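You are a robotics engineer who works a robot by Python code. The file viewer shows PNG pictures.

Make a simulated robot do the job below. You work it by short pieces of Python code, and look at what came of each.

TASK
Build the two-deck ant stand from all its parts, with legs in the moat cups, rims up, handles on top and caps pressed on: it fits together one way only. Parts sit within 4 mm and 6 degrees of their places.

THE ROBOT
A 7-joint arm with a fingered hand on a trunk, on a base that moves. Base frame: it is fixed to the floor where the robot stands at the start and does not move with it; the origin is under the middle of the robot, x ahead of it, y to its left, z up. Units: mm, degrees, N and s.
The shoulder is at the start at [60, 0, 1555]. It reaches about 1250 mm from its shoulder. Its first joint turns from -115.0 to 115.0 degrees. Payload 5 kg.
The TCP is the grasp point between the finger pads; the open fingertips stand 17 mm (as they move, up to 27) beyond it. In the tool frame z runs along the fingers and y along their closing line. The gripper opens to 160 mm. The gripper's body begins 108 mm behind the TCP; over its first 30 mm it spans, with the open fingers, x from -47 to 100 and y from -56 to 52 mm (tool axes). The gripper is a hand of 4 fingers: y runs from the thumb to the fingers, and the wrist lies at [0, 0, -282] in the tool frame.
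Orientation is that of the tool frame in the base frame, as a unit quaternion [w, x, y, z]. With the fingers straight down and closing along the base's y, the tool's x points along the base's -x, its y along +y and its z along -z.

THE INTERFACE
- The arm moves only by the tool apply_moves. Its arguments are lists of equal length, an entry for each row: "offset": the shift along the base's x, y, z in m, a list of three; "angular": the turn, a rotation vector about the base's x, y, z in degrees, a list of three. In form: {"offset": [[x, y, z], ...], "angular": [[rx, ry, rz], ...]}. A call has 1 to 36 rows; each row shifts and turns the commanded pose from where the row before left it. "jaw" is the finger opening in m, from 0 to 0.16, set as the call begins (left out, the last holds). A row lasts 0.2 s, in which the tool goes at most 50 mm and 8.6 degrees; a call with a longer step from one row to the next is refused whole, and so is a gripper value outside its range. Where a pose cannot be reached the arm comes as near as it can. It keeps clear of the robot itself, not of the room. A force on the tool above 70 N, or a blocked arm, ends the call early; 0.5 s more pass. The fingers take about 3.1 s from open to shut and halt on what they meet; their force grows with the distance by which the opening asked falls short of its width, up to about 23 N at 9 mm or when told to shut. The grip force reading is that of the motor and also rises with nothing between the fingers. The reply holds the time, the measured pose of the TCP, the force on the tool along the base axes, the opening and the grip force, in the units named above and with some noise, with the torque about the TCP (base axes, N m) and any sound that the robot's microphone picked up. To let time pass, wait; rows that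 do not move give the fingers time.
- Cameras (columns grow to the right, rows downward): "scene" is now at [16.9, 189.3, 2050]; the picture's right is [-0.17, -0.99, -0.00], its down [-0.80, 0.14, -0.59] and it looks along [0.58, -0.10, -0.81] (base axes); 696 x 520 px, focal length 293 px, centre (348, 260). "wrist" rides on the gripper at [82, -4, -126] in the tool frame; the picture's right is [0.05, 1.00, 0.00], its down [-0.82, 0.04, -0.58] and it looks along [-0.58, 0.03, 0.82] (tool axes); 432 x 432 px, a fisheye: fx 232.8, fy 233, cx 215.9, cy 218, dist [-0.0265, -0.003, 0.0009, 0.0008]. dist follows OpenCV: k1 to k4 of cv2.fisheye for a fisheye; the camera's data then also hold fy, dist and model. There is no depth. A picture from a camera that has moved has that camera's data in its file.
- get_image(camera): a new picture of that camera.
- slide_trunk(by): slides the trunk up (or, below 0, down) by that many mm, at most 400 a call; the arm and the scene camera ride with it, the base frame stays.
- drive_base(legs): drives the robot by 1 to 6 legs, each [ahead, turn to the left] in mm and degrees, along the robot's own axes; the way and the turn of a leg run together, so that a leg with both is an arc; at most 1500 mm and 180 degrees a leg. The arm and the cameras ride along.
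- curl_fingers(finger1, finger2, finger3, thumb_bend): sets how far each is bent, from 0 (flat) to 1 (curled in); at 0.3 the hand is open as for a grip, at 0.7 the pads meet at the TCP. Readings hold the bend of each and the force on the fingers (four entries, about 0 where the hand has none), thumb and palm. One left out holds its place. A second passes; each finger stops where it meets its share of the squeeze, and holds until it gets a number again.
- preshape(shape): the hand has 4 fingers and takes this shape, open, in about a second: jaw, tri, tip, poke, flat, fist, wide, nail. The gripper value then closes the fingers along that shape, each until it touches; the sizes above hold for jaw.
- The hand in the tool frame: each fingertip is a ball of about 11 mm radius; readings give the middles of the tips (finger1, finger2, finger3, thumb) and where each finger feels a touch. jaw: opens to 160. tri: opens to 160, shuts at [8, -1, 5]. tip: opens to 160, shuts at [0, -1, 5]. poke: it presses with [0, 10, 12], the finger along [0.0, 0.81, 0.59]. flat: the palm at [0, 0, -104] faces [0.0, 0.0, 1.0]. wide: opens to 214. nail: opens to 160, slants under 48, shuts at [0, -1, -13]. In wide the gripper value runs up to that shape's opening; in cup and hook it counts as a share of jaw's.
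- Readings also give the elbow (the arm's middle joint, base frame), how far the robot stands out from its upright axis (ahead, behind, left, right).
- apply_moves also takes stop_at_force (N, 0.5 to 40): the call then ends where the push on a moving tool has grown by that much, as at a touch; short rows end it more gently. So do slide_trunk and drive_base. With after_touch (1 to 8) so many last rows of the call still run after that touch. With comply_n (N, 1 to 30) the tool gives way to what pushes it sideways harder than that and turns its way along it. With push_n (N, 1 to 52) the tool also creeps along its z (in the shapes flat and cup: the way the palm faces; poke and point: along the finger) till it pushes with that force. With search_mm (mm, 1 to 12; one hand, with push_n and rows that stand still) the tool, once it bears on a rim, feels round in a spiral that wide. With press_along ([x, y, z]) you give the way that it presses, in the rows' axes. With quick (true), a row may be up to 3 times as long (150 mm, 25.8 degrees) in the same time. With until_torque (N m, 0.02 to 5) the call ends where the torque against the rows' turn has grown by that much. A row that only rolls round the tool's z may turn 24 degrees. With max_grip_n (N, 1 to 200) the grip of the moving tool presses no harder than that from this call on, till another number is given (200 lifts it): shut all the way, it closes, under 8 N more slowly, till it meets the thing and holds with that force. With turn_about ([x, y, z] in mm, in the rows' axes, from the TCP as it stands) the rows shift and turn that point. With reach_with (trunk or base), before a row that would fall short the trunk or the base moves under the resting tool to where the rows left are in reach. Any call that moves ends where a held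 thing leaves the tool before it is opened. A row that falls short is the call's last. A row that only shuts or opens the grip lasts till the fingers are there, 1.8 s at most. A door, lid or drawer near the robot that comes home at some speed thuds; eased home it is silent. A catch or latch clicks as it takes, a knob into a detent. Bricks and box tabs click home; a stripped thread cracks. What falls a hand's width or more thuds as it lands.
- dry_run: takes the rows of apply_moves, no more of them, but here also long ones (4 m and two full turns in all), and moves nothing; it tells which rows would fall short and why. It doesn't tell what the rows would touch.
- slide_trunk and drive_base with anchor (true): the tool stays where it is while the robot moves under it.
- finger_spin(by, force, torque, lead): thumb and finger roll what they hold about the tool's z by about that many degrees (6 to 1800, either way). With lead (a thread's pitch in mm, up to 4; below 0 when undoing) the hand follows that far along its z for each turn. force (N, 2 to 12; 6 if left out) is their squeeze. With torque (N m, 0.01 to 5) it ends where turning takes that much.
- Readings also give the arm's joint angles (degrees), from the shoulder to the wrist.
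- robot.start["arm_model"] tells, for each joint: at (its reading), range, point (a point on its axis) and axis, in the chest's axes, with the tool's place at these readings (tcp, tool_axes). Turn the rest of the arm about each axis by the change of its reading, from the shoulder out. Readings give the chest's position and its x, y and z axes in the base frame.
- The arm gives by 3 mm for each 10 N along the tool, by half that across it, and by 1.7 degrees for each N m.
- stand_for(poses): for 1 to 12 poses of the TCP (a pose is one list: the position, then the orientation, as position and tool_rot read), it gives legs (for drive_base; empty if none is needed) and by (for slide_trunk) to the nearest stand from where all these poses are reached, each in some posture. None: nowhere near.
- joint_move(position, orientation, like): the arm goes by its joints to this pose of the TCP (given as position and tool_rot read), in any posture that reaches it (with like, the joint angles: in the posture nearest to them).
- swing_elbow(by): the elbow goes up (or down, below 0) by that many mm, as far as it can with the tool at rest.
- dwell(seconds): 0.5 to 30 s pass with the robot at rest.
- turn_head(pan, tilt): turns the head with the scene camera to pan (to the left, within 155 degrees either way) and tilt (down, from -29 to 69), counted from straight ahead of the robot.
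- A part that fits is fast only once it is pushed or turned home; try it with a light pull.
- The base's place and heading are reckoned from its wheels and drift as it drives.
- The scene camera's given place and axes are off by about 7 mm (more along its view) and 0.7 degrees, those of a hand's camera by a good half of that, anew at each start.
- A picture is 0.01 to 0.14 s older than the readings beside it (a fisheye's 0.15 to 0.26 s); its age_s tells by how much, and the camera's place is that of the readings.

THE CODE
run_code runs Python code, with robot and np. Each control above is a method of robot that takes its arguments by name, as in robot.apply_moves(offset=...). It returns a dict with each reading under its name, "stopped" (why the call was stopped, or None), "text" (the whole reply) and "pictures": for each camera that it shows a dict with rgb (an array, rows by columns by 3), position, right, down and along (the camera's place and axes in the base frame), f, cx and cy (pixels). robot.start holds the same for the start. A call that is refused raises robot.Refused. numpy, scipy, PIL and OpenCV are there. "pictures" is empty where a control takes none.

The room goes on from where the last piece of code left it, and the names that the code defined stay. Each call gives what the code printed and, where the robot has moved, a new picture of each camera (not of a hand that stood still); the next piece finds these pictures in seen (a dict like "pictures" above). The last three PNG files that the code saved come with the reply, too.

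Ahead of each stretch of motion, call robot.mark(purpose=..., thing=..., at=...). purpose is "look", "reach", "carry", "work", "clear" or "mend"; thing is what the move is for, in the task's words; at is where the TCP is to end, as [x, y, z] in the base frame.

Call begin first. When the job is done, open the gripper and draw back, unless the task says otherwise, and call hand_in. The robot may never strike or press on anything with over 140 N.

Request:
begin()

```text
The code runs in /workdir/runs/start0.
time_s: 0.0
position: [318.2, -664.1, 1116.6]
tool_rot: [0.0, 0.0, 1.0, 0.0]
contact_force: [-0.2, 0.5, -0.3]
moment: [0.07, 0.02, 0.0]
width: 160.2
grasp_force: 0.1
shape: jaw
bend: [0.3, 0.3, 0.3, 0.3]
finger forces: [0.1, 0.0, 0.1, 0.1, 0.0, 0.0]
fingertips: [[30.7, 89.7, 7.5], [0.0, 90.1, 6.9], [-29.8, 90.3, 7.1], [0.4, -92.1, 4.1]]
joint angles: [93.0, 65.4, 35.5, 92.1, 126.3, -41.0, 59.3]
elbow: [62.0, -469.3, 1731.7]
trunk travel left (down, up): [-910.0, 80.0]
robot x, y, heading: [-3.1, 0.7, 0.0]
stands out: [387.0, 310.0, 350.0, 772.0]
chest position: [0.3, -0.3, 1553.4]
chest axes: [[1.0, 0.0, 0.0], [0.0, 1.0, 0.0002], [0.0, -0.0002, 1.0]]
head pan, tilt: [-9.9, 53.9]
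at 0 s; pictures: scene, wrist
```

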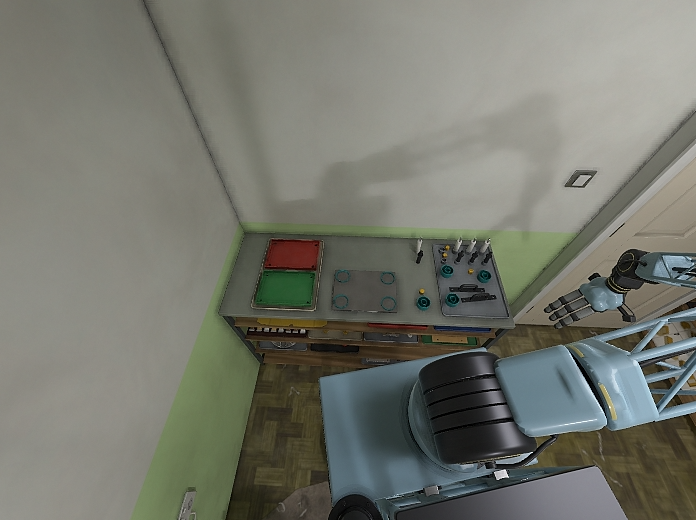

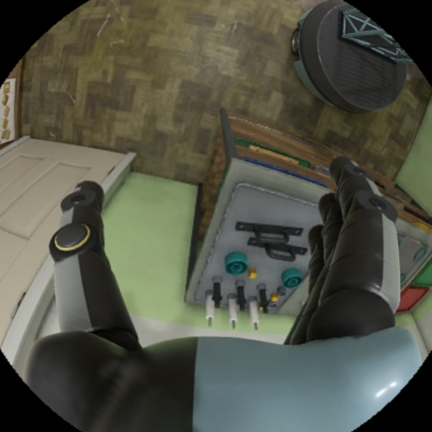

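```python
from PIL import Image
import numpy as np, cv2
st=robot.start
print(st.keys())
for k,v in st['pictures'].items():
    print(k,{a:(b if a!='rgb' else b.shape) for a,b in v.items()})
print(st['arm_model'])
def crop(p,box,s,name):
    im=Image.fromarray(p['rgb'] if isinstance(p,dict) else p).crop(box)
    im=im.resize((int(im.width*s),int(im.height*s)),Image.LANCZOS); im.save(name)
crop(st['pictures']['scene'],(210,220,530,350),4.5,'a.png')
crop(st['pictures']['wrist'],(170,160,400,345),5,'b.png')
```

```text
dict_keys(['stopped', 'text', 'time_s', 'position', 'tool_rot', 'contact_force', 'moment', 'width', 'grasp_force', 'shape', 'bend', 'finger forces', 'fingertips', 'joint angles', 'elbow', 'trunk travel left (down, up)', 'robot x, y, heading', 'stands out', 'chest position', 'chest axes', 'head pan, tilt', 'pictures', 'arm_model'])
scene {'position': array([  16.9,  189.3, 2050. ]), 'right': array([-1.722e-01, -9.851e-01, -2.000e-04]), 'down': array([-0.7959,  0.1393, -0.5892]), 'along': array([ 0.5804, -0.1013, -0.808 ]), 'f': 293.1, 'cx': 348.0, 'cy': 260.0, 'age_s': 0.029, 'rgb': (520, 696, 3)}
wrist {'position': array([ 236.7, -667.3, 1242.5]), 'right': array([-5.110e-02,  9.986e-01, -4.000e-04]), 'down': array([0.815 , 0.0419, 0.578 ]), 'along': array([ 0.5773,  0.0292, -0.8161]), 'f': 232.8, 'cx': 215.9, 'cy': 218.0, 'fy': 233.0, 'dist': array([-0.0265, -0.003 ,  0.0009,  0.0008]), 'model': 'fisheye', 'age_s': 0.221, 'rgb': (432, 432, 3)}
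{'at': [93.05, 65.43, 35.51, 92.12, 126.29, -40.96, 59.26], 'range': [[-112.0, 112.0], [-18.0, 155.0], [-147.0, 147.0], [2.0, 147.0], [-164.0, 164.0], [-115.0, 115.0], [-172.0, 172.0]], 'point': [[60.0, 0.4, -99.9], [60.0, 0.4, 0.1], [52.7, -135.6, 62.4], [60.1, -468.9, 175.8], [142.0, -558.1, 81.2], [318.6, -663.1, -155.4], [318.5, -663.1, -225.4]], 'axis': [[0.0, -0.0002, -1.0], [0.9986, -0.0532, 0.0], [-0.0484, -0.9081, 0.416], [0.8257, 0.198, 0.5282], [0.5634, -0.3351, -0.7551], [-0.5108, -0.8597, 0.0004], [-0.0001, -0.0004, -1.0]], 'slides': [False, False, False, False, False, False, False], 'tcp': [318.5, -663.2, -437.2], 'tool_axes': [[-1.0, -0.0003, 0.0001], [-0.0003, 1.0, -0.0004], [-0.0001, -0.0004, -1.0]]}
at 0 s; pictures: a.png, b.png
```

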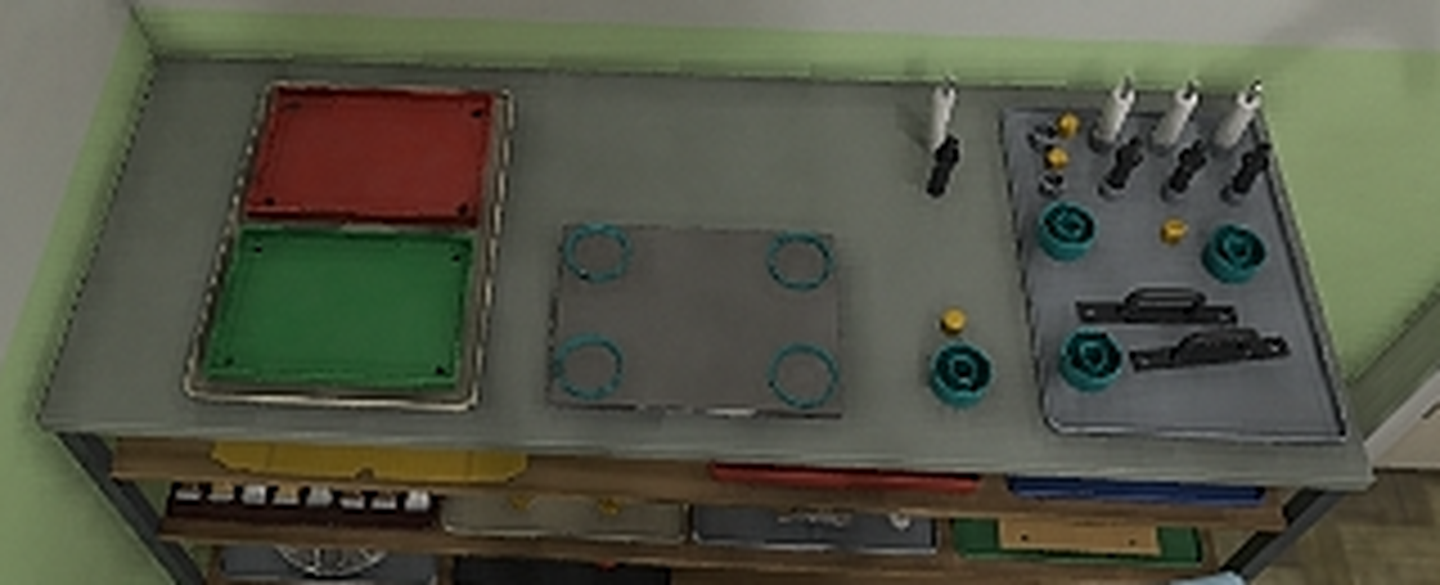

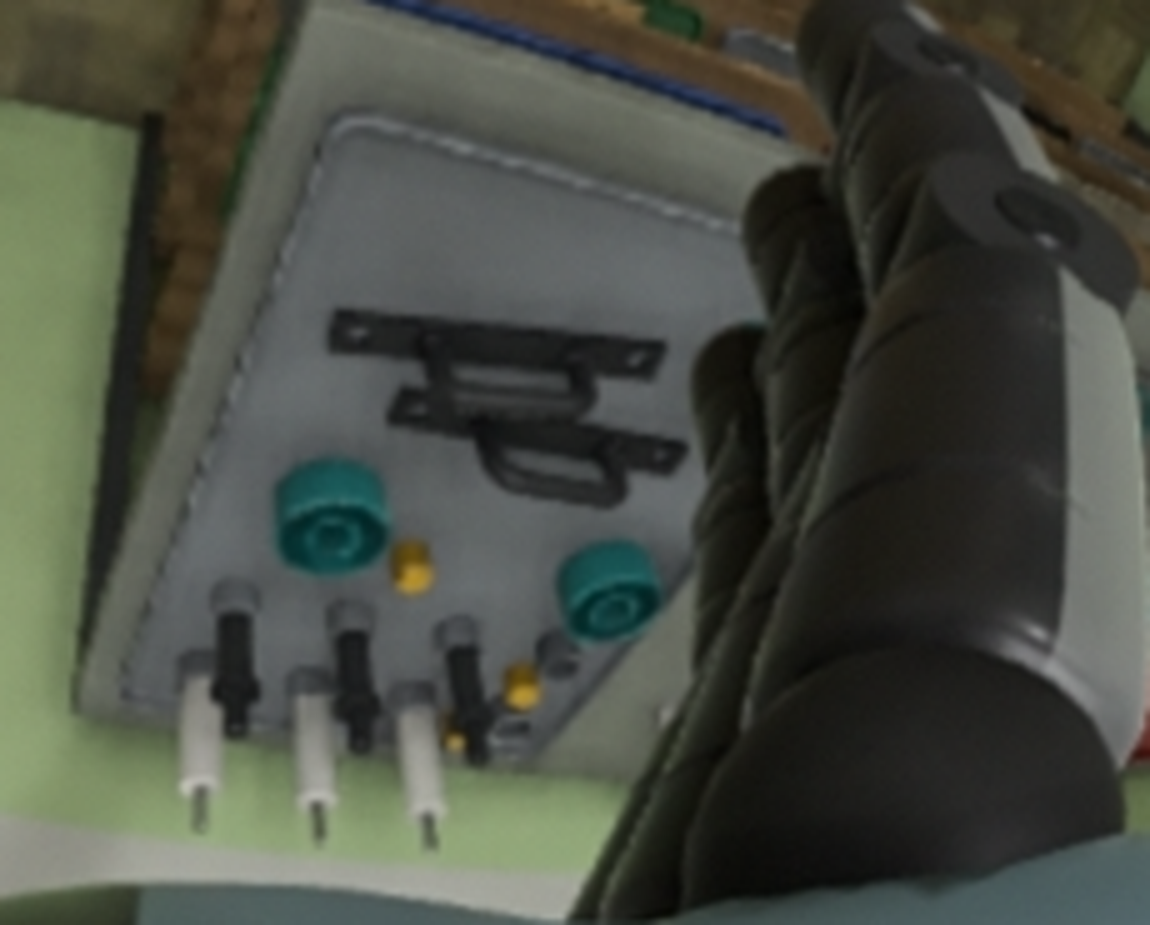

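```python
from scipy.spatial.transform import Rotation as Rot
from scipy.optimize import least_squares
np.set_printoptions(precision=1,suppress=True,linewidth=160)
def axes(p):
    M=np.array([p['right'],p['down'],p['along']],float).T
    U,_,Vt=np.linalg.svd(M); return U@Vt
def ray(p,u,v):
    if p.get('model')=='fisheye':
        x=(u-p['cx'])/p['f']; y=(v-p['cy'])/p['fy']; td=np.hypot(x,y); k=p['dist']; t=td
        for _ in range(20):
            t=td/(1+k[0]*t**2+k[1]*t**4+k[2]*t**6+k[3]*t**8)
        d=np.array([x/td*np.sin(t),y/td*np.sin(t),np.cos(t)]) if td>1e-9 else np.array([0,0,1.])
    else:
        d=np.array([(u-p['cx'])/p['f'],(v-p['cy'])/p['f'],1.]); d/=np.linalg.norm(d)
    return np.array(p['position'],float),axes(p)@d
def proj(p,X):
    X=np.atleast_2d(np.array(X,float)); c=(X-p['position'])@axes(p)
    if p.get('model')=='fisheye':
        r=np.hypot(c[:,0],c[:,1])+1e-12; t=np.arctan2(r,c[:,2]); k=p['dist']
        td=t*(1+k[0]*t**2+k[1]*t**4+k[2]*t**6+k[3]*t**8)
        return np.stack([p['cx']+p['f']*td*c[:,0]/r,p['cy']+p['fy']*td*c[:,1]/r],1)
    return np.stack([p['cx']+p['f']*c[:,0]/c[:,2],p['cy']+p['f']*c[:,1]/c[:,2]],1)
def onz(p,u,v,z):
    o,d=ray(p,u,v); return o+d*(z-o[2])/d[2]
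def tri(obs):
    A=np.zeros((3,3));b=np.zeros(3);rs=[]
    for p,u,v in obs:
        o,d=ray(p,u,v);P=np.eye(3)-np.outer(d,d);A+=P;b+=P@o;rs.append((o,P))
    X=np.linalg.solve(A,b); return X,[round(float(np.linalg.norm(P@(X-o))),1) for o,P in rs]
def avg(cam,n=8):
    ps=[robot.get_image(camera=cam)['pictures'][cam] for _ in range(n)]
    p=dict(ps[-1]); p['rgb']=np.clip(np.mean([q['rgb'].astype(float) for q in ps],0)+.5,0,255).astype(np.uint8)
    for k in ['position','right','down','along']: p[k]=np.mean([q[k] for q in ps],0)
    return p
S0=avg('scene'); W0=avg('wrist')
def c2(box,s,x,y): return box[0]+x/s-0.5,box[1]+y/s-0.5
sb=(210,220);wb=(170,160)
for n,a,b in [('cap',(1174,228),(412,575)),('cupR',(1237,246),(331,538)),('cupL',(1067,224),(613,607)),('pinR',(1258,84),(199,830)),('pinM',(1192,80),(319,841)),('tray corner',(1343,438),(338,122)),('table corner',(1267,95),(78,712))]:
    print(n,tri([(S0,*c2(sb,4.5,*a)),(W0,*c2(wb,5,*b))]))
crop(S0,(400,230,510,325),10,'a.png'); crop(S0,(240,230,410,320),8,'b.png')
```

```text
cap (array([ 713.9, -548.7,  836.5]), [7.2, 7.2])
cupR (array([ 672.5, -598.5,  848.6]), [7.5, 7.5])
cupL (array([ 732.6, -428.8,  846.6]), [7.7, 7.7])
pinR (array([ 824.2, -659.1,  934.5]), [5.9, 5.9])
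pinM (array([ 842.8, -590.7,  931.9]), [7.0, 7.0])
tray corner (array([ 449. , -615.7,  832.5]), [6.1, 6.1])
table corner (array([ 881.6, -741. ,  824. ]), [11.1, 11.1])
at 0 s; pictures: a.png, b.png
```

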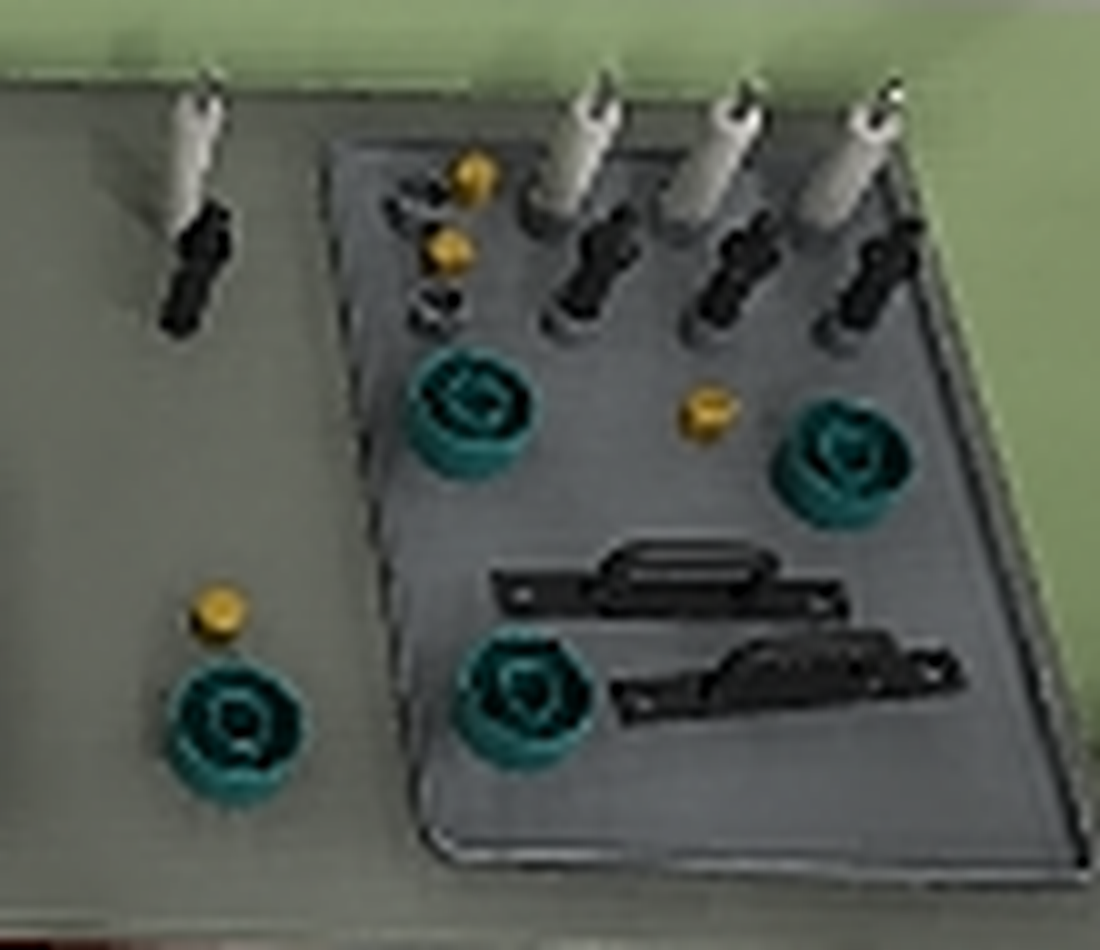

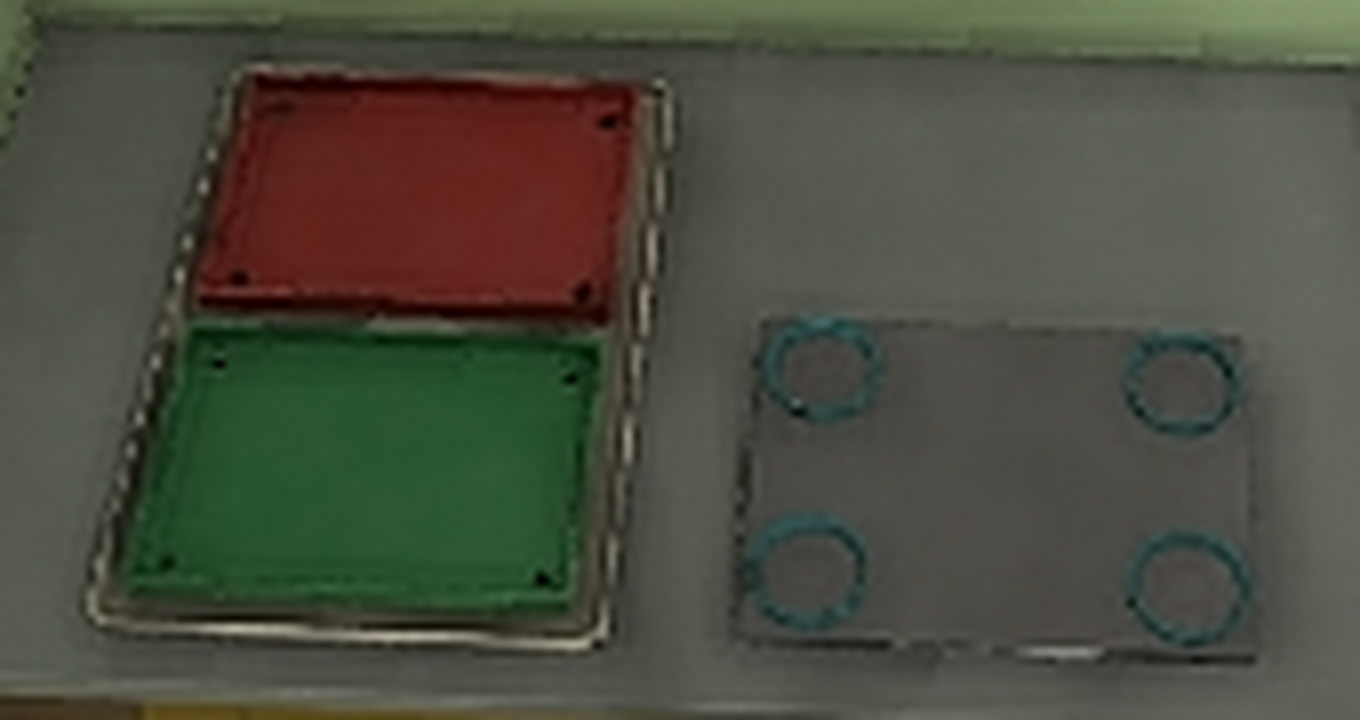

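```python
A=lambda x,y,z:onz(S0,*c2((400,230),10,x,y),z)
B=lambda x,y,z:onz(S0,*c2((240,230),8,x,y),z)
Z=820
for n,a in [('ringFL',(823,370)),('ringFR',(1182,385)),('ringNL',(808,572)),('ringNR',(1188,588)),('red',(280,108)),('red',(608,121)),('red',(238,277)),('red',(583,293)),('gr',(219,363)),('gr',(571,378)),('gr',(166,564)),('gr',(543,579)),('wall',(40,18)),('wall',(1340,70)),('front',(10,690))]:
    print(n,B(*a,Z))
for n,a,z in [('cup0',(238,718),Z+28),('cup1',(528,690),Z+30),('cup2',(473,393),Z+30),('cup3',(848,450),Z+30),('cap0',(222,605),Z+18),('cap1',(710,405),Z+18),('cap2',(450,245),Z+18),('cap3',(476,170),Z+18),('leg0',(178,325),Z),('post0',(180,225),Z),('leg1',(565,325),Z),('leg2',(705,330),Z),('leg3',(838,335),Z),('post1',(545,220),Z),('post2',(680,225),Z),('post3',(812,230),Z),('h',(523,594),Z+5),('h',(826,604),Z+5),('h',(645,702),Z+5),('h',(936,668),Z+5)]:
    print(n,A(*a,z))
print(robot.stand_for(poses=[[820,-660,880,0,0,1,0],[600,0,840,0,0,1,0],[850,350,840,0,0,1,0],[560,-400,840,0,0,1,0]])['text'])
```

```text
ringFL [809.3  79.6 820. ]
ringFR [ 759.9 -138.6  820. ]
ringNL [671.  111.1 820. ]
ringNR [ 622.2 -106.8  820. ]
red [1081.6  408.1  820. ]
red [1031.9  190.3  820. ]
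red [944.4 438.4 820. ]
red [893.7 221.3 820. ]
gr [879.7 451.2 820. ]
gr [830.5 235.2 820. ]
gr [741.5 483.7 820. ]
gr [693.3 265.3 820. ]
wall [1192.5  571.   820. ]
wall [ 990.2 -309.5  820. ]
front [674.7 571.2 820. ]
cup0 [ 588.9 -262.2  848. ]
cup1 [ 578.8 -398.2  850. ]
cup2 [ 741.3 -434.4  850. ]
cup3 [ 677.6 -602.6  850. ]
cap0 [ 652.9 -277.9  838. ]
cap1 [ 721.2 -554.5  838. ]
cap2 [ 839.1 -463.1  838. ]
cap3 [ 884.2 -494.8  838. ]
leg0 [ 826.1 -315.5  820. ]
post0 [ 888.7 -336.7  820. ]
leg1 [ 791.7 -512.4  820. ]
leg2 [ 776.2 -582.4  820. ]
leg3 [ 761.4 -648.6  820. ]
post1 [ 858.5 -528.5  820. ]
post2 [ 843.  -597.6  820. ]
post3 [ 827.8 -665.1  820. ]
h [ 640.5 -427.9  825. ]
h [ 610.1 -569.5  825. ]
h [ 574.9 -462.3  825. ]
h [ 568.3 -605.6  825. ]
legs: [[0.0, -26.6], [167.7, 0.0], [0.0, 26.6]]
by: -300.0
at 0 s; pictures: scene, wrist
```

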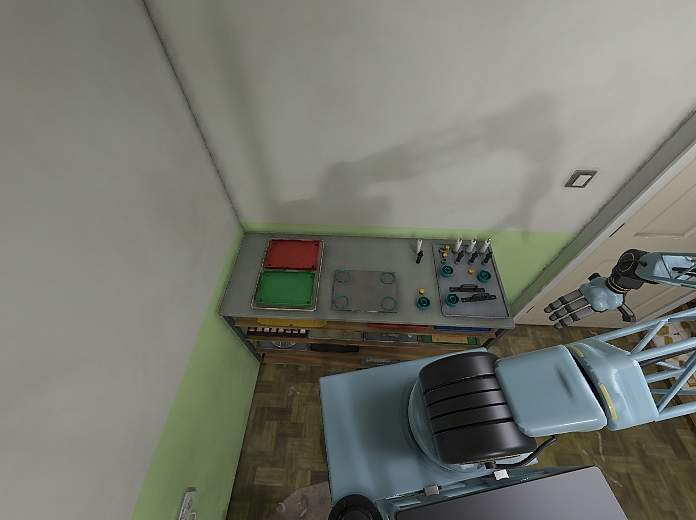

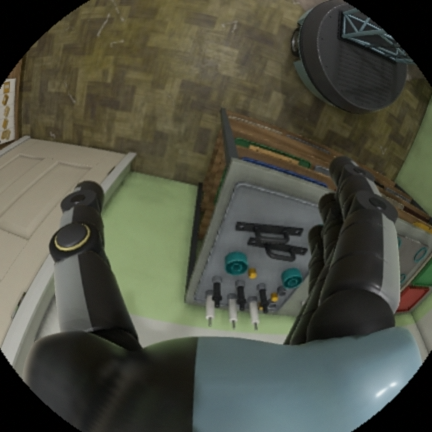

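```python
robot.mark(purpose="reach",thing="moat cup",at=[309,-751,1117])
r=robot.drive_base(legs=[[0,-12.8],[150,0]])
print(r['text'])
if not r['stopped']:
    r=robot.slide_trunk(by=-330,anchor=True)
    print(r['text'])
S1=avg('scene'); W1=avg('wrist')
```

```text
time_s: 2.5
position: [311.8, -752.9, 1117.1]
tool_rot: [0.0, 0.111, 0.994, 0.001]
contact_force: [0.6, 0.3, 0.1]
moment: [-0.01, 0.02, 0.05]
width: 160.2
grasp_force: 0.1
shape: jaw
bend: [0.3, 0.3, 0.3, 0.3]
finger forces: [0.0, 0.0, 0.0, 0.0, 0.0, 0.0]
fingertips: [[30.4, 90.4, 5.7], [0.0, 89.9, 5.7], [-30.4, 90.7, 5.7], [0.4, -92.1, 4.1]]
joint angles: [93.0, 65.5, 35.5, 92.1, 126.3, -41.0, 59.3]
elbow: [102.0, -505.3, 1729.5]
trunk travel left (down, up): [-910.0, 80.0]
robot x, y, heading: [148.2, -30.1, -12.9]
stands out: [389.0, 310.0, 350.0, 772.0]
chest position: [147.1, -34.7, 1554.0]
chest axes: [[0.9753, -0.2211, -0.0006], [0.2211, 0.9753, 0.0003], [0.0005, -0.0004, 1.0]]
head pan, tilt: [-9.9, 53.9]
time_s: 7.8
position: [310.5, -751.2, 1116.9]
tool_rot: [0.001, 0.112, 0.994, 0.0]
contact_force: [0.4, -0.4, -0.4]
moment: [-0.02, 0.01, -0.01]
width: 160.2
grasp_force: 0.0
shape: jaw
bend: [0.3, 0.3, 0.3, 0.3]
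finger forces: [0.0, 0.0, 0.1, 0.0, 0.0, 0.0]
fingertips: [[30.4, 90.4, 5.7], [0.0, 89.9, 5.7], [-30.4, 90.7, 5.7], [0.4, -92.1, 4.1]]
joint angles: [102.6, 43.3, 51.8, 91.5, 143.1, -63.8, 48.6]
elbow: [79.0, -389.8, 1573.3]
trunk travel left (down, up): [-580.0, 410.0]
robot x, y, heading: [147.8, -30.0, -12.9]
stands out: [384.0, 310.0, 350.0, 771.0]
chest position: [146.1, -33.6, 1226.7]
chest axes: [[0.9752, -0.2213, 0.0], [0.2213, 0.9752, 0.0002], [-0.0001, -0.0001, 1.0]]
head pan, tilt: [-9.9, 53.9]
at 8 s; pictures: scene, wrist
```

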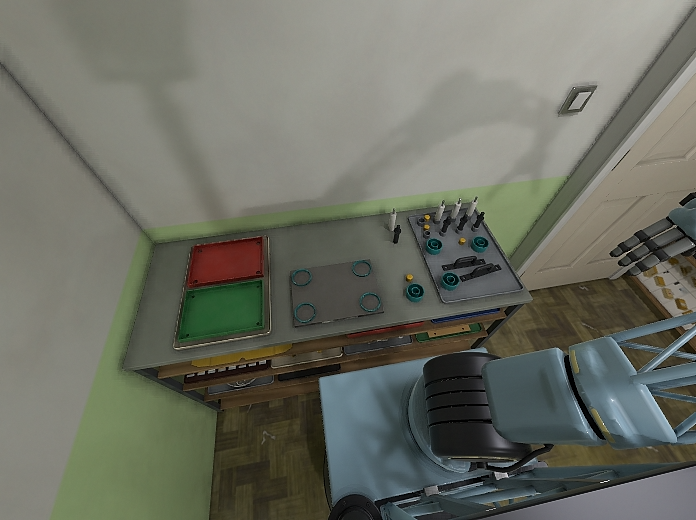

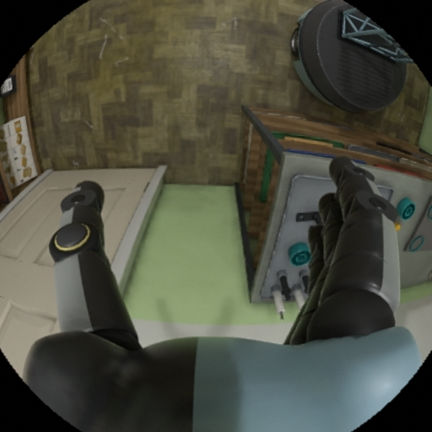

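```python
crop(S1,(380,190,525,310),9,'a.png'); crop(S1,(170,228,280,352),9,'b.png'); crop(S1,(280,250,395,335),9,'c.png')
print(S1['position'])
```

```text
[ 204.9  147.  1722.4]
at 8 s; pictures: a.png, b.png, c.png
```

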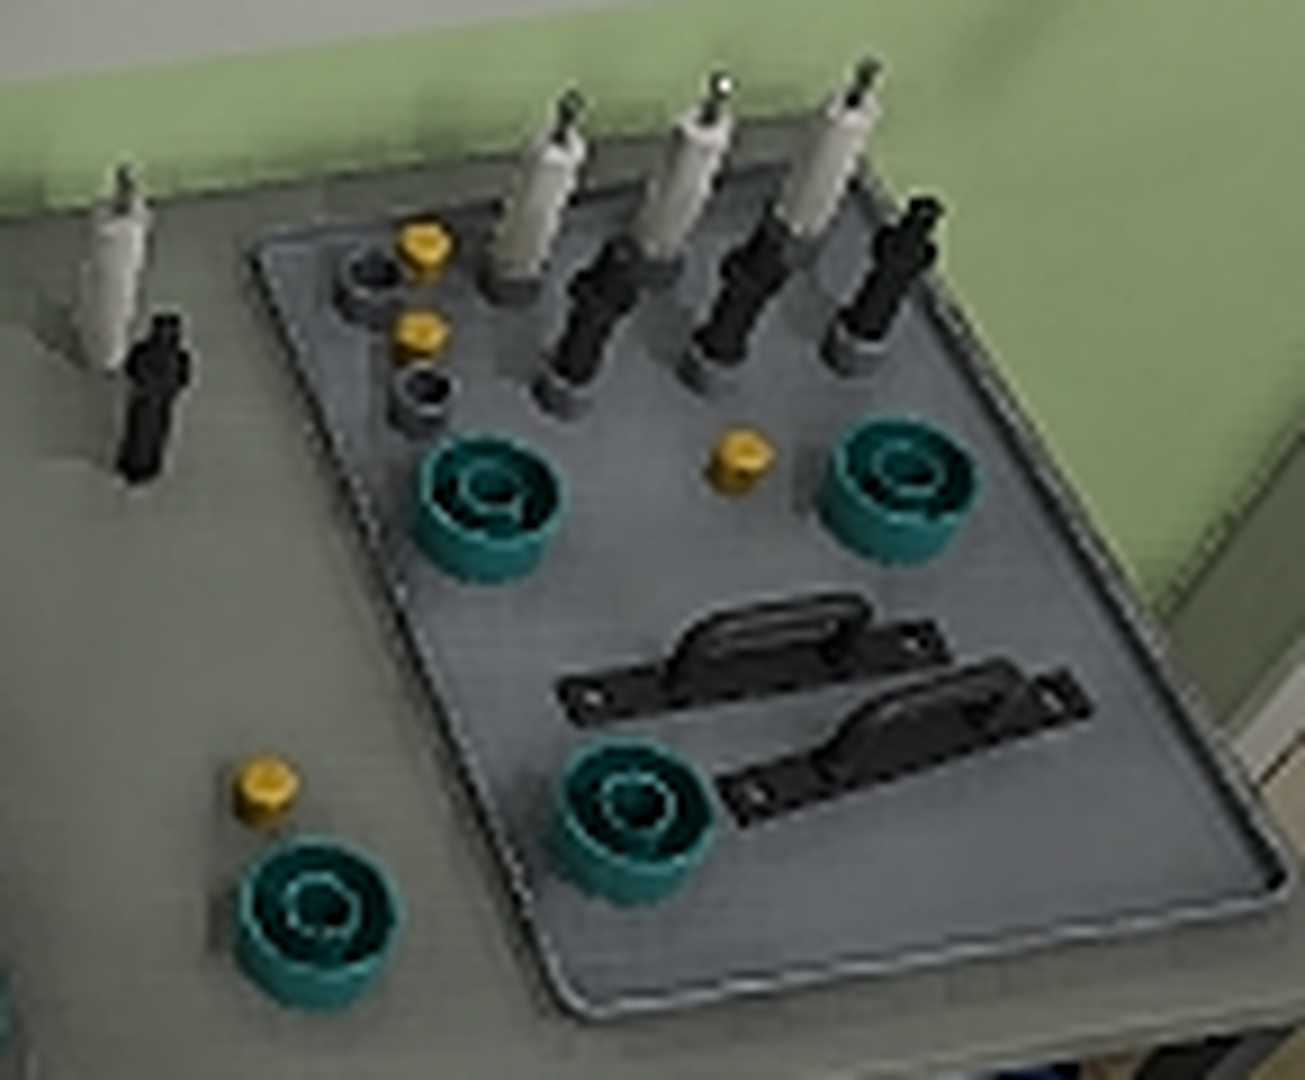

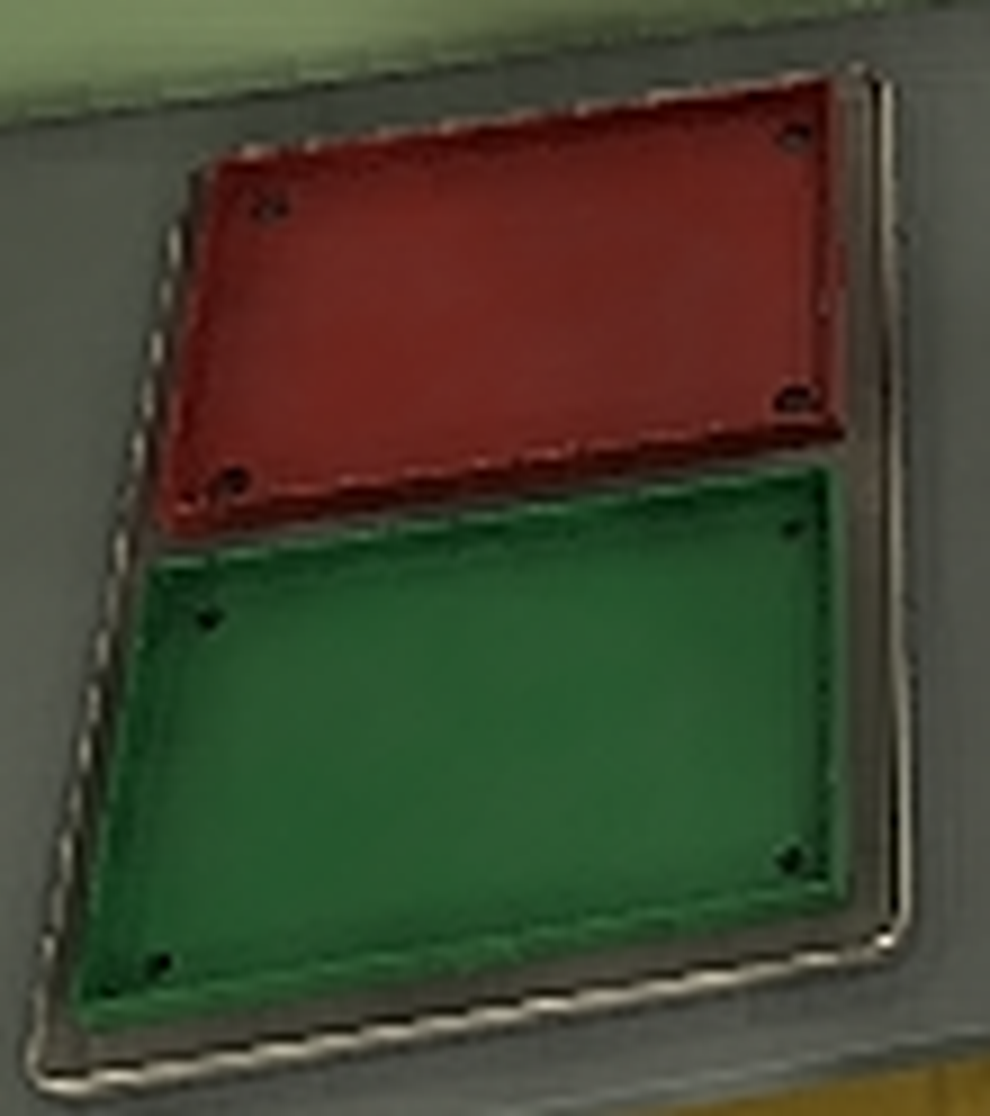

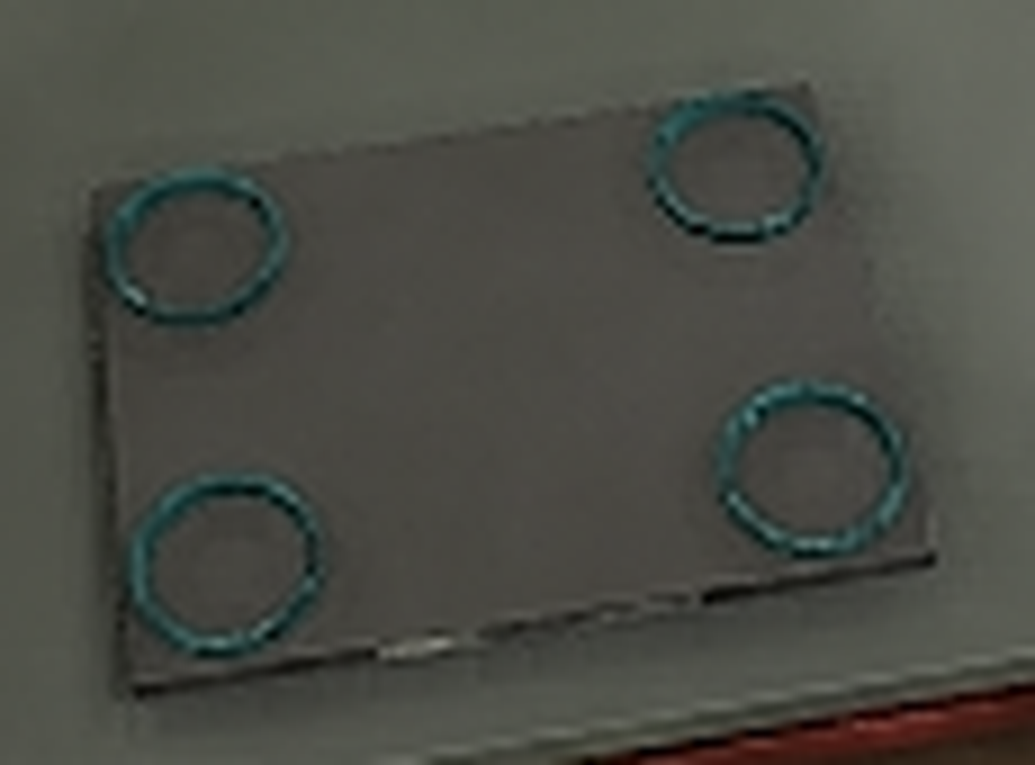

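```python
TH=np.radians(-12.8)
RT=np.array([[np.cos(TH),-np.sin(TH),0],[np.sin(TH),np.cos(TH),0],[0,0,1]])
def T2B(p): return RT@np.array(p,float)
def B2T(p): return np.array(p,float)@RT
R0=Rot.from_quat([0,1,0,0])
def ori(yaw,tilt=(0,0,0)):  # yaw relative to bench; tilt rotvec in bench axes (deg)
    return Rot.from_rotvec(np.radians(T2B(tilt)))*Rot.from_euler('z',yaw-12.8,degrees=True)*R0
def q2R(q): return Rot.from_quat([q[1],q[2],q[3],q[0]])
def look(cam='wrist',n=8):
    rs=[robot.get_image(camera=cam) for _ in range(n)]
    ps=[r['pictures'][cam] for r in rs]
    p=dict(ps[-1]); p['rgb']=np.clip(np.mean([q['rgb'].astype(float) for q in ps],0)+.5,0,255).astype(np.uint8)
    for k in ['position','right','down','along']: p[k]=np.mean([q[k] for q in ps],0)
    p['last']=rs[-1]; p['all']=[(q['position'],q['along']) for q in ps]
    return p
r=robot.get_image(camera='wrist'); print(r.keys()); print(r['text'])
for i in range(4):
    q=robot.get_image(camera='wrist'); print(q.get('position'),q['pictures']['wrist']['position'],q['pictures']['wrist']['along']*1000)
A1=lambda x,y,z:B2T(onz(S1,*c2((380,190),9,x,y),z))
for n,a,b in [('cup0',(238,718),(322,908)),('cup1',(528,690),(637,802)),('cup2',(473,393),(492,490)),('cup3',(848,450),(907,470)),('cap0',(222,605),(268,778)),('cap1',(710,405),(745,450))]:
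    print(n,A1(*b,850),B2T(A(*a,850)))
```

```text
dict_keys(['stopped', 'text', 'taken', 'pictures'])
taken
None [ 230.  -738.4 1243. ] [ 568.9  -99.  -816.4]
None [ 230.  -738.4 1243. ] [ 568.9  -99.  -816.4]
None [ 230.  -738.4 1243. ] [ 568.9  -99.  -816.4]
None [ 230.  -738.4 1243. ] [ 568.9  -99.  -816.4]
cup0 [ 627.4 -125.3  850. ] [ 631.2 -124.7  850. ]
cup1 [ 652.1 -261.3  850. ] [ 652.6 -260.1  850. ]
cup2 [ 812.2 -259.3  850. ] [ 819.1 -259.3  850. ]
cup3 [ 792.1 -438.4  850. ] [ 794.2 -437.5  850. ]
cap0 [ 687.7 -122.4  850. ] [ 691.  -123.2  850. ]
cap1 [ 814.7 -374.4  850. ] [ 817.7 -375.3  850. ]
at 8 s; pictures: none, as the robot has not moved
```

```python
ST={'p':B2T([310.5,-751.2,1116.9]),'R':ori(0),'r':None}
def meas(r): return B2T(r['position']),q2R(r['tool_rot'])
def rep(r,tag=''):
    p,R=meas(r); e=B2T(np.degrees((R*ST['R'].inv()).as_rotvec()))
    print(tag,'t',r['time_s'],'stop',r['stopped'],'| pos',p,'cmd',ST['p'],'rerr',np.round(e,2),'| F',B2T(r['contact_force']),'M',np.round(B2T(r['moment'])*1000),'| w',r['width'],'g',r['grasp_force'],r['finger forces'])
    ex=[l for l in r['text'].split('\n') if l.split(':')[0] not in ('time_s','position','tool_rot','contact_force','moment','width','grasp_force','shape','bend','finger forces','fingertips','joint angles','elbow','trunk travel left (down, up)','robot x, y, heading','stands out','chest position','chest axes','head pan, tilt')]
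    if ex: print('   ',ex)
def plan(wps,R=None,v=42,w=7.5,rad=40,rspan=(0,1),p0=None,Rs=None,acc=14):
    p0=ST['p'] if p0 is None else np.array(p0,float); Rs=ST['R'] if Rs is None else Rs
    P=[p0]+[np.array(x,float) for x in wps]; R=Rs if R is None else R
    pts=[P[0]]
    for i in range(1,len(P)-1):
        a,b,c=P[i-1],P[i],P[i+1]; la=np.linalg.norm(b-a); lc=np.linalg.norm(c-b)
        s=b+(a-b)/la*min(rad,la/2); e=b+(c-b)/lc*min(rad,lc/2)
        for t in np.linspace(0,1,12): pts.append((1-t)**2*s+2*t*(1-t)*b+t*t*e)
    pts.append(P[-1]); pts=np.array(pts); d=np.r_[0,np.cumsum(np.linalg.norm(np.diff(pts,axis=0),axis=1))]; L=d[-1]
    rv=(R*Rs.inv()).as_rotvec(); ang=np.degrees(np.linalg.norm(rv))
    for n in range(1,200):
        k=np.arange(n); sp=np.minimum(v,acc*np.minimum(k+.7,n-k-.3)); 
        if sp.sum()<L: continue
        s=np.r_[0,np.cumsum(sp)/sp.sum()]
        f=np.clip((s-rspan[0])/(rspan[1]-rspan[0]),0,1)
        if np.max(np.diff(f))*ang<=w: break
    Q=np.stack([np.interp(s*L,d,pts[:,j]) for j in range(3)],1)
    off=[(T2B(x)/1000).tolist() for x in np.diff(Q,axis=0)]
    an=[(np.degrees(rv)*x).tolist() for x in np.diff(f)]
    return off,an,P[-1],R
def go(wps,R=None,jaw=None,hold=0,tag='',v=42,w=7.5,rad=40,rspan=(0,1),acc=14,**kw):
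    off,an,pe,Re=plan(wps,R,v,w,rad,rspan,acc=acc)
    off+=[[0,0,0]]*hold; an+=[[0,0,0]]*hold
    if jaw is not None: kw['jaw']=jaw/1000
    while off:
        r=robot.apply_moves(offset=off[:36],angular=an[:36],**kw); off=off[36:]; an=an[36:]
        if r['stopped']: break
    ST['p'],ST['R'],ST['r']=pe,Re,r
    if r['stopped']: ST['p']=meas(r)[0]
    rep(r,tag); return r
def mark(purpose,thing,p): robot.mark(purpose=purpose,thing=thing,at=[round(float(x),1) for x in T2B(p)])
def dry(wps,R=None,**k):
    off,an,_,_=plan(wps,R,**k); print(robot.dry_run(offset=off[:36],angular=an[:36])['text'])
VIEWS={}
def view(name,n=8):
    p=look('wrist',n); p['r']=ST['r']; p['cmd']=(ST['p'].copy(),ST['R']); VIEWS[name]=p; return p
dry([[780,-438,1010]])
mark('reach','moat cup',[792,-438,840])
r=robot.preshape(shape='tip'); print(r['fingertips'])
r=go([[780,-438,1010]],R=ori(0),jaw=90,hold=1); print(r['fingertips'],r['joint angles'])
V=view('c3a'); crop(V,(0,0,432,432),3,'a.png')
```

```text
every row is in reach
fingertips at the last pose, as now bent (base frame): [[655.0, -506.0, 1004.0], [684.0, -513.0, 1004.0], [713.0, -519.0, 1004.0], [644.0, -690.0, 1006.0]]
[[29.6, 122.4, -12.3], [0.0, 89.9, 5.7], [-30.3, 121.1, -12.6], [-0.3, -93.3, 4.1]]
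 t 11.9 stop None | pos [ 780.6 -439.5 1009.9] cmd [ 780. -438. 1010.] rerr [ 0.  -0.1 -0.1] | F [-0.8 -0.1 -0.2] M [ 49.  11. -10.] | w 90.9 g 0.0 [0.1, 0.0, 0.0, 0.0, 0.0, 0.0]
    ["joints allow a turn about the tool's z of: [100.0, -270.0]"]
[[30.9, 125.3, -14.9], [-0.3, 56.0, 5.9], [-30.0, 125.2, -14.9], [0.2, -57.7, 3.8]] [68.0, 49.6, 46.0, 93.3, 138.3, -55.5, 82.6]
at 12 s; pictures: scene, wrist, a.png
```

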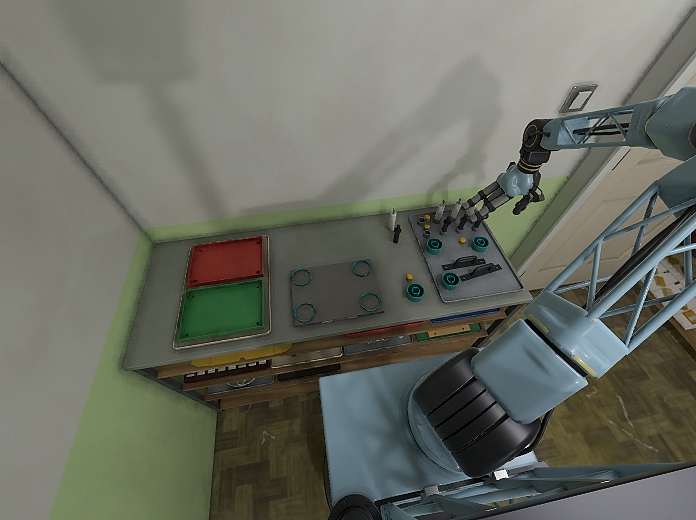

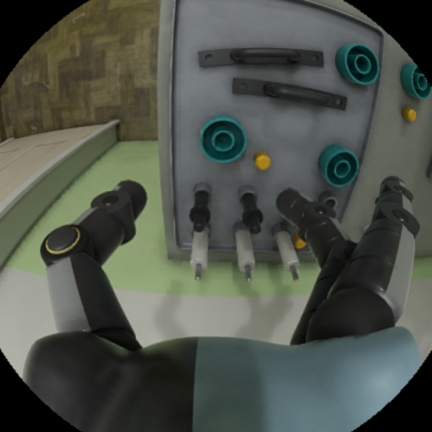

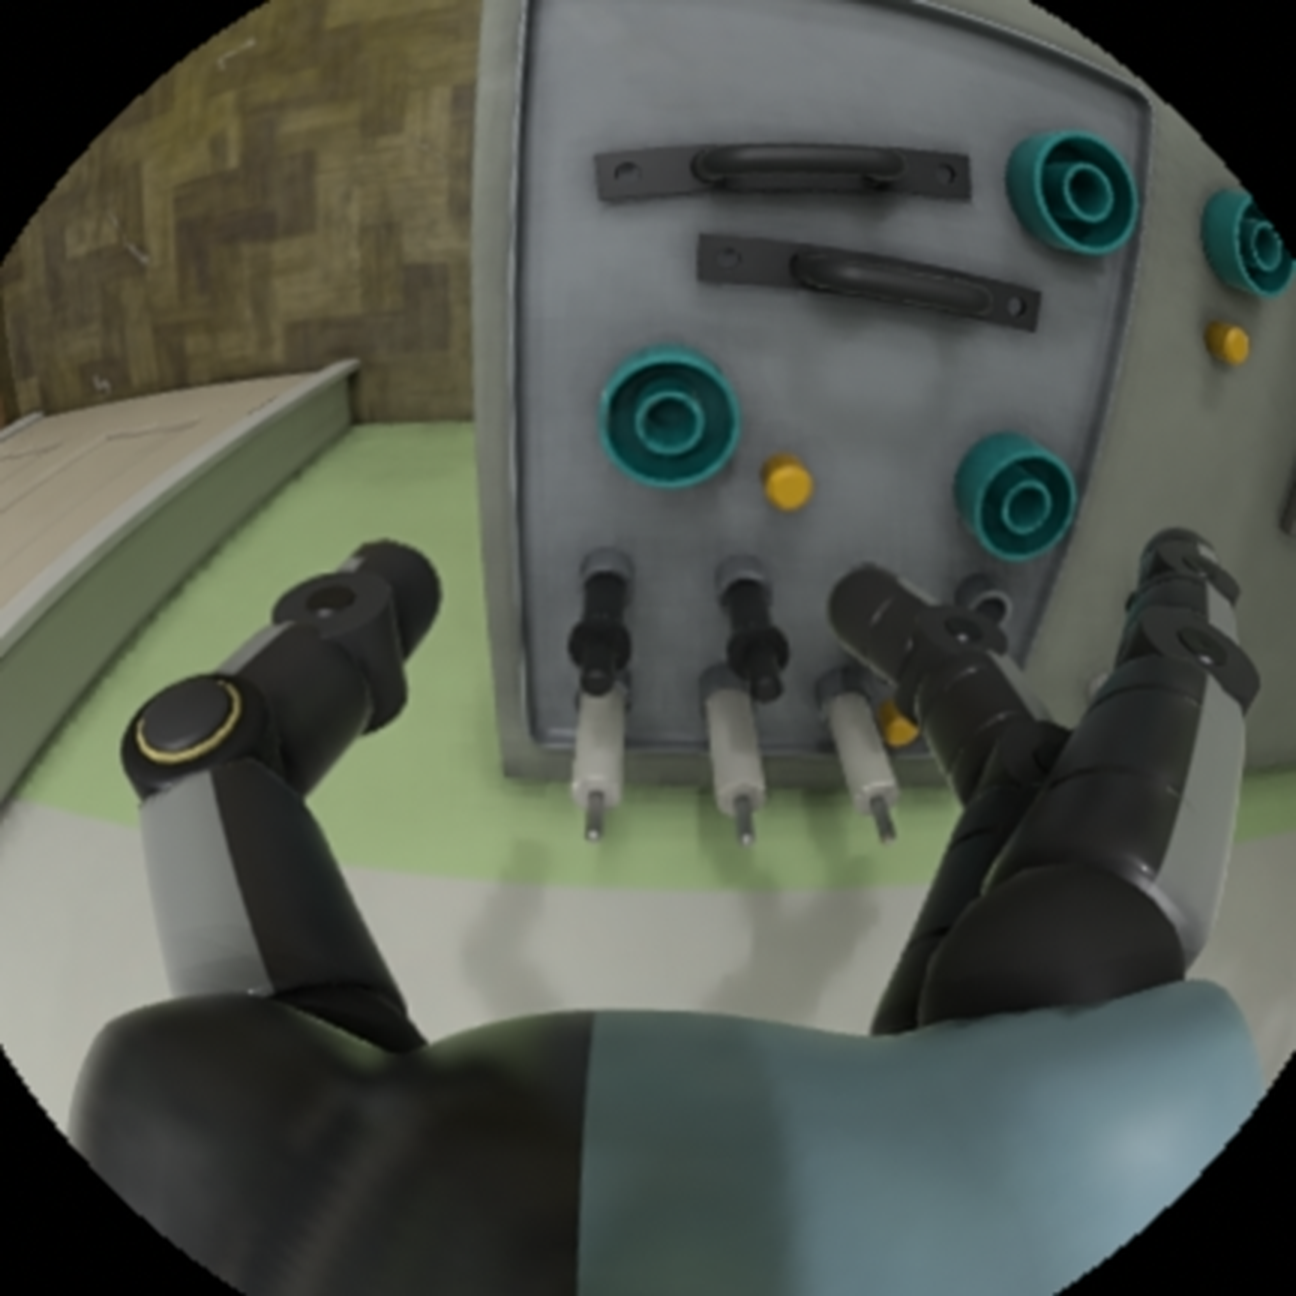

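```python
from PIL import ImageDraw
from scipy.ndimage import map_coordinates
CAL={'dt':np.zeros(3),'dr':np.zeros(3)}   # correction in camera axes
def cam(p,cal=None):
    if p.get('model')!='fisheye': return p
    cal=cal or CAL; M=axes(p); q={k:p[k] for k in ('f','fy','cx','cy','dist','model','rgb')}
    q['position']=np.array(p['position'])+M@cal['dt']; M=M@Rot.from_rotvec(np.radians(cal['dr'])).as_matrix()
    q['right'],q['down'],q['along']=M.T; return q
def PJ(p,XT,cal=None): return proj(cam(p,cal),np.atleast_2d(XT)@RT.T)
def OZ(p,u,v,z): return B2T(onz(cam(p),u,v,z))
def TRI(obs):
    X,e=tri([(cam(p),u,v) for p,u,v in obs]); return B2T(X),e
def ortho(p,c,z,half=50,s=8,name=None,grid=10,gain=1,circ=()):
    hu,hv=(half,half) if np.isscalar(half) else half
    us=c[0]+hu-(np.arange(int(2*hu*s))+.5)/s; vs=c[1]+hv-(np.arange(int(2*hv*s))+.5)/s
    U,Vv=np.meshgrid(us,vs,indexing='ij'); px=PJ(p,np.stack([U.ravel(),Vv.ravel(),np.full(U.size,z)],1))
    im=cv2.remap(p['rgb'],px[:,0].reshape(U.shape).astype(np.float32),px[:,1].reshape(U.shape).astype(np.float32),cv2.INTER_CUBIC)
    im=Image.fromarray(np.clip(255*(im/255.)**(1/gain),0,255).astype(np.uint8)); d=ImageDraw.Draw(im)
    if grid:
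        for u in np.arange(np.ceil((c[0]-hu)/grid)*grid,c[0]+hu,grid):
            y=(c[0]+hu-u)*s; d.line([0,y,12,y],fill='yellow'); d.text((14,y-5),'%d'%u,fill='yellow')
            for v in np.arange(np.ceil((c[1]-hv)/grid)*grid,c[1]+hv,grid):
                x=(c[1]+hv-v)*s; d.ellipse([x-1,y-1,x+1,y+1],fill='yellow')
        for v in np.arange(np.ceil((c[1]-hv)/grid)*grid,c[1]+hv,grid):
            x=(c[1]+hv-v)*s; d.line([x,0,x,12],fill='yellow'); d.text((x-10,14),'%d'%v,fill='yellow')
    for u,v,rr in circ:
        x=(c[1]+hv-v)*s;y=(c[0]+hu-u)*s; d.ellipse([x-rr*s,y-rr*s,x+rr*s,y+rr*s],outline='red')
    if name: im.save(name)
    return im
V=VIEWS['c3a']
F={}
for n,a,b,c in [('cup3',(670,421),(331,538),(907,470)),('cup2',(1026,507),(613,607),(492,490)),('cap1',(790,486),(412,575),(745,450)),('pin3',(593,835),(199,830),(868,66)),('pin2',(746,840),(319,841),(722,80)),('pin1',(888,837),(431,845),(572,97)),('hB1',(626,173),(357,332),(1050,697)),('hB2',(945,174),(640,360),(757,797)),('hA1',(729,258),(415,408),(915,642)),('hA2',(1016,306),(661,454),(594,697))]:
    o=[(V,*c2((0,0),3,*a)),(W0,*c2(wb,5,*b))]
    print(n,TRI(o),TRI([o[0],(S1,*c2((380,190),9,*c))]))
```

```text
cup3 (array([ 782. , -432.5,  844.4]), [0.6, 0.6]) (array([ 780.1, -431. ,  861.7]), [3.6, 3.6])
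cup2 (array([ 805.9, -251. ,  839.9]), [1.1, 1.1]) (array([ 804.4, -257.1,  854.4]), [3.8, 3.8])
cap1 (array([ 813.3, -373.8,  830.9]), [0.7, 0.7]) (array([ 810.5, -375.5,  848.9]), [4.3, 4.3])
pin3 (array([ 942.1, -458. ,  932.1]), [0.7, 0.7]) (array([ 946.2, -458.4,  933.2]), [4.0, 4.0])
pin2 (array([ 946.2, -387.4,  928.4]), [0.1, 0.1]) (array([ 944.4, -389.3,  936.3]), [4.8, 4.8])
pin1 (array([ 958.8, -310.5,  917.3]), [0.4, 0.4]) (array([ 943.5, -320.5,  937.1]), [5.5, 5.5])
hB1 (array([ 673.2, -456.1,  819.2]), [0.2, 0.2]) (array([ 676.4, -454.1,  838. ]), [2.3, 2.3])
hB2 (array([ 651.8, -315.2,  819.7]), [0.2, 0.2]) (array([ 654.9, -319.5,  831.9]), [1.5, 1.5])
hA1 (array([ 710.4, -410.9,  817.3]), [1.3, 1.3]) (array([ 711. , -410.8,  838.8]), [2.2, 2.2])
hA2 (array([ 708.4, -268.3,  816.6]), [0.8, 0.8]) (array([ 710.6, -273.6,  831.4]), [3.3, 3.3])
at 12 s; pictures: none, as the robot has not moved
```

```python
r=go([[781,-432,900]],hold=2)
V=view('c3b'); crop(V,(0,0,432,432),3,'a.png')
```

```text
t 13.6 stop None | pos [ 781.2 -434.1  898.9] cmd [ 781. -432.  900.] rerr [ 0.  -0.1 -0.1] | F [ 0.9 -0.1  0.5] M [ -8. -12.  10.] | w 90.9 g 0.1 [0.0, 0.1, 0.0, 0.1, 0.1, 0.1]
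    ['mean force: [0.27, -0.28, 0.15]', "joints allow a turn about the tool's z of: [100.0, -270.0]"]
at 14 s; pictures: scene, wrist, a.png
```

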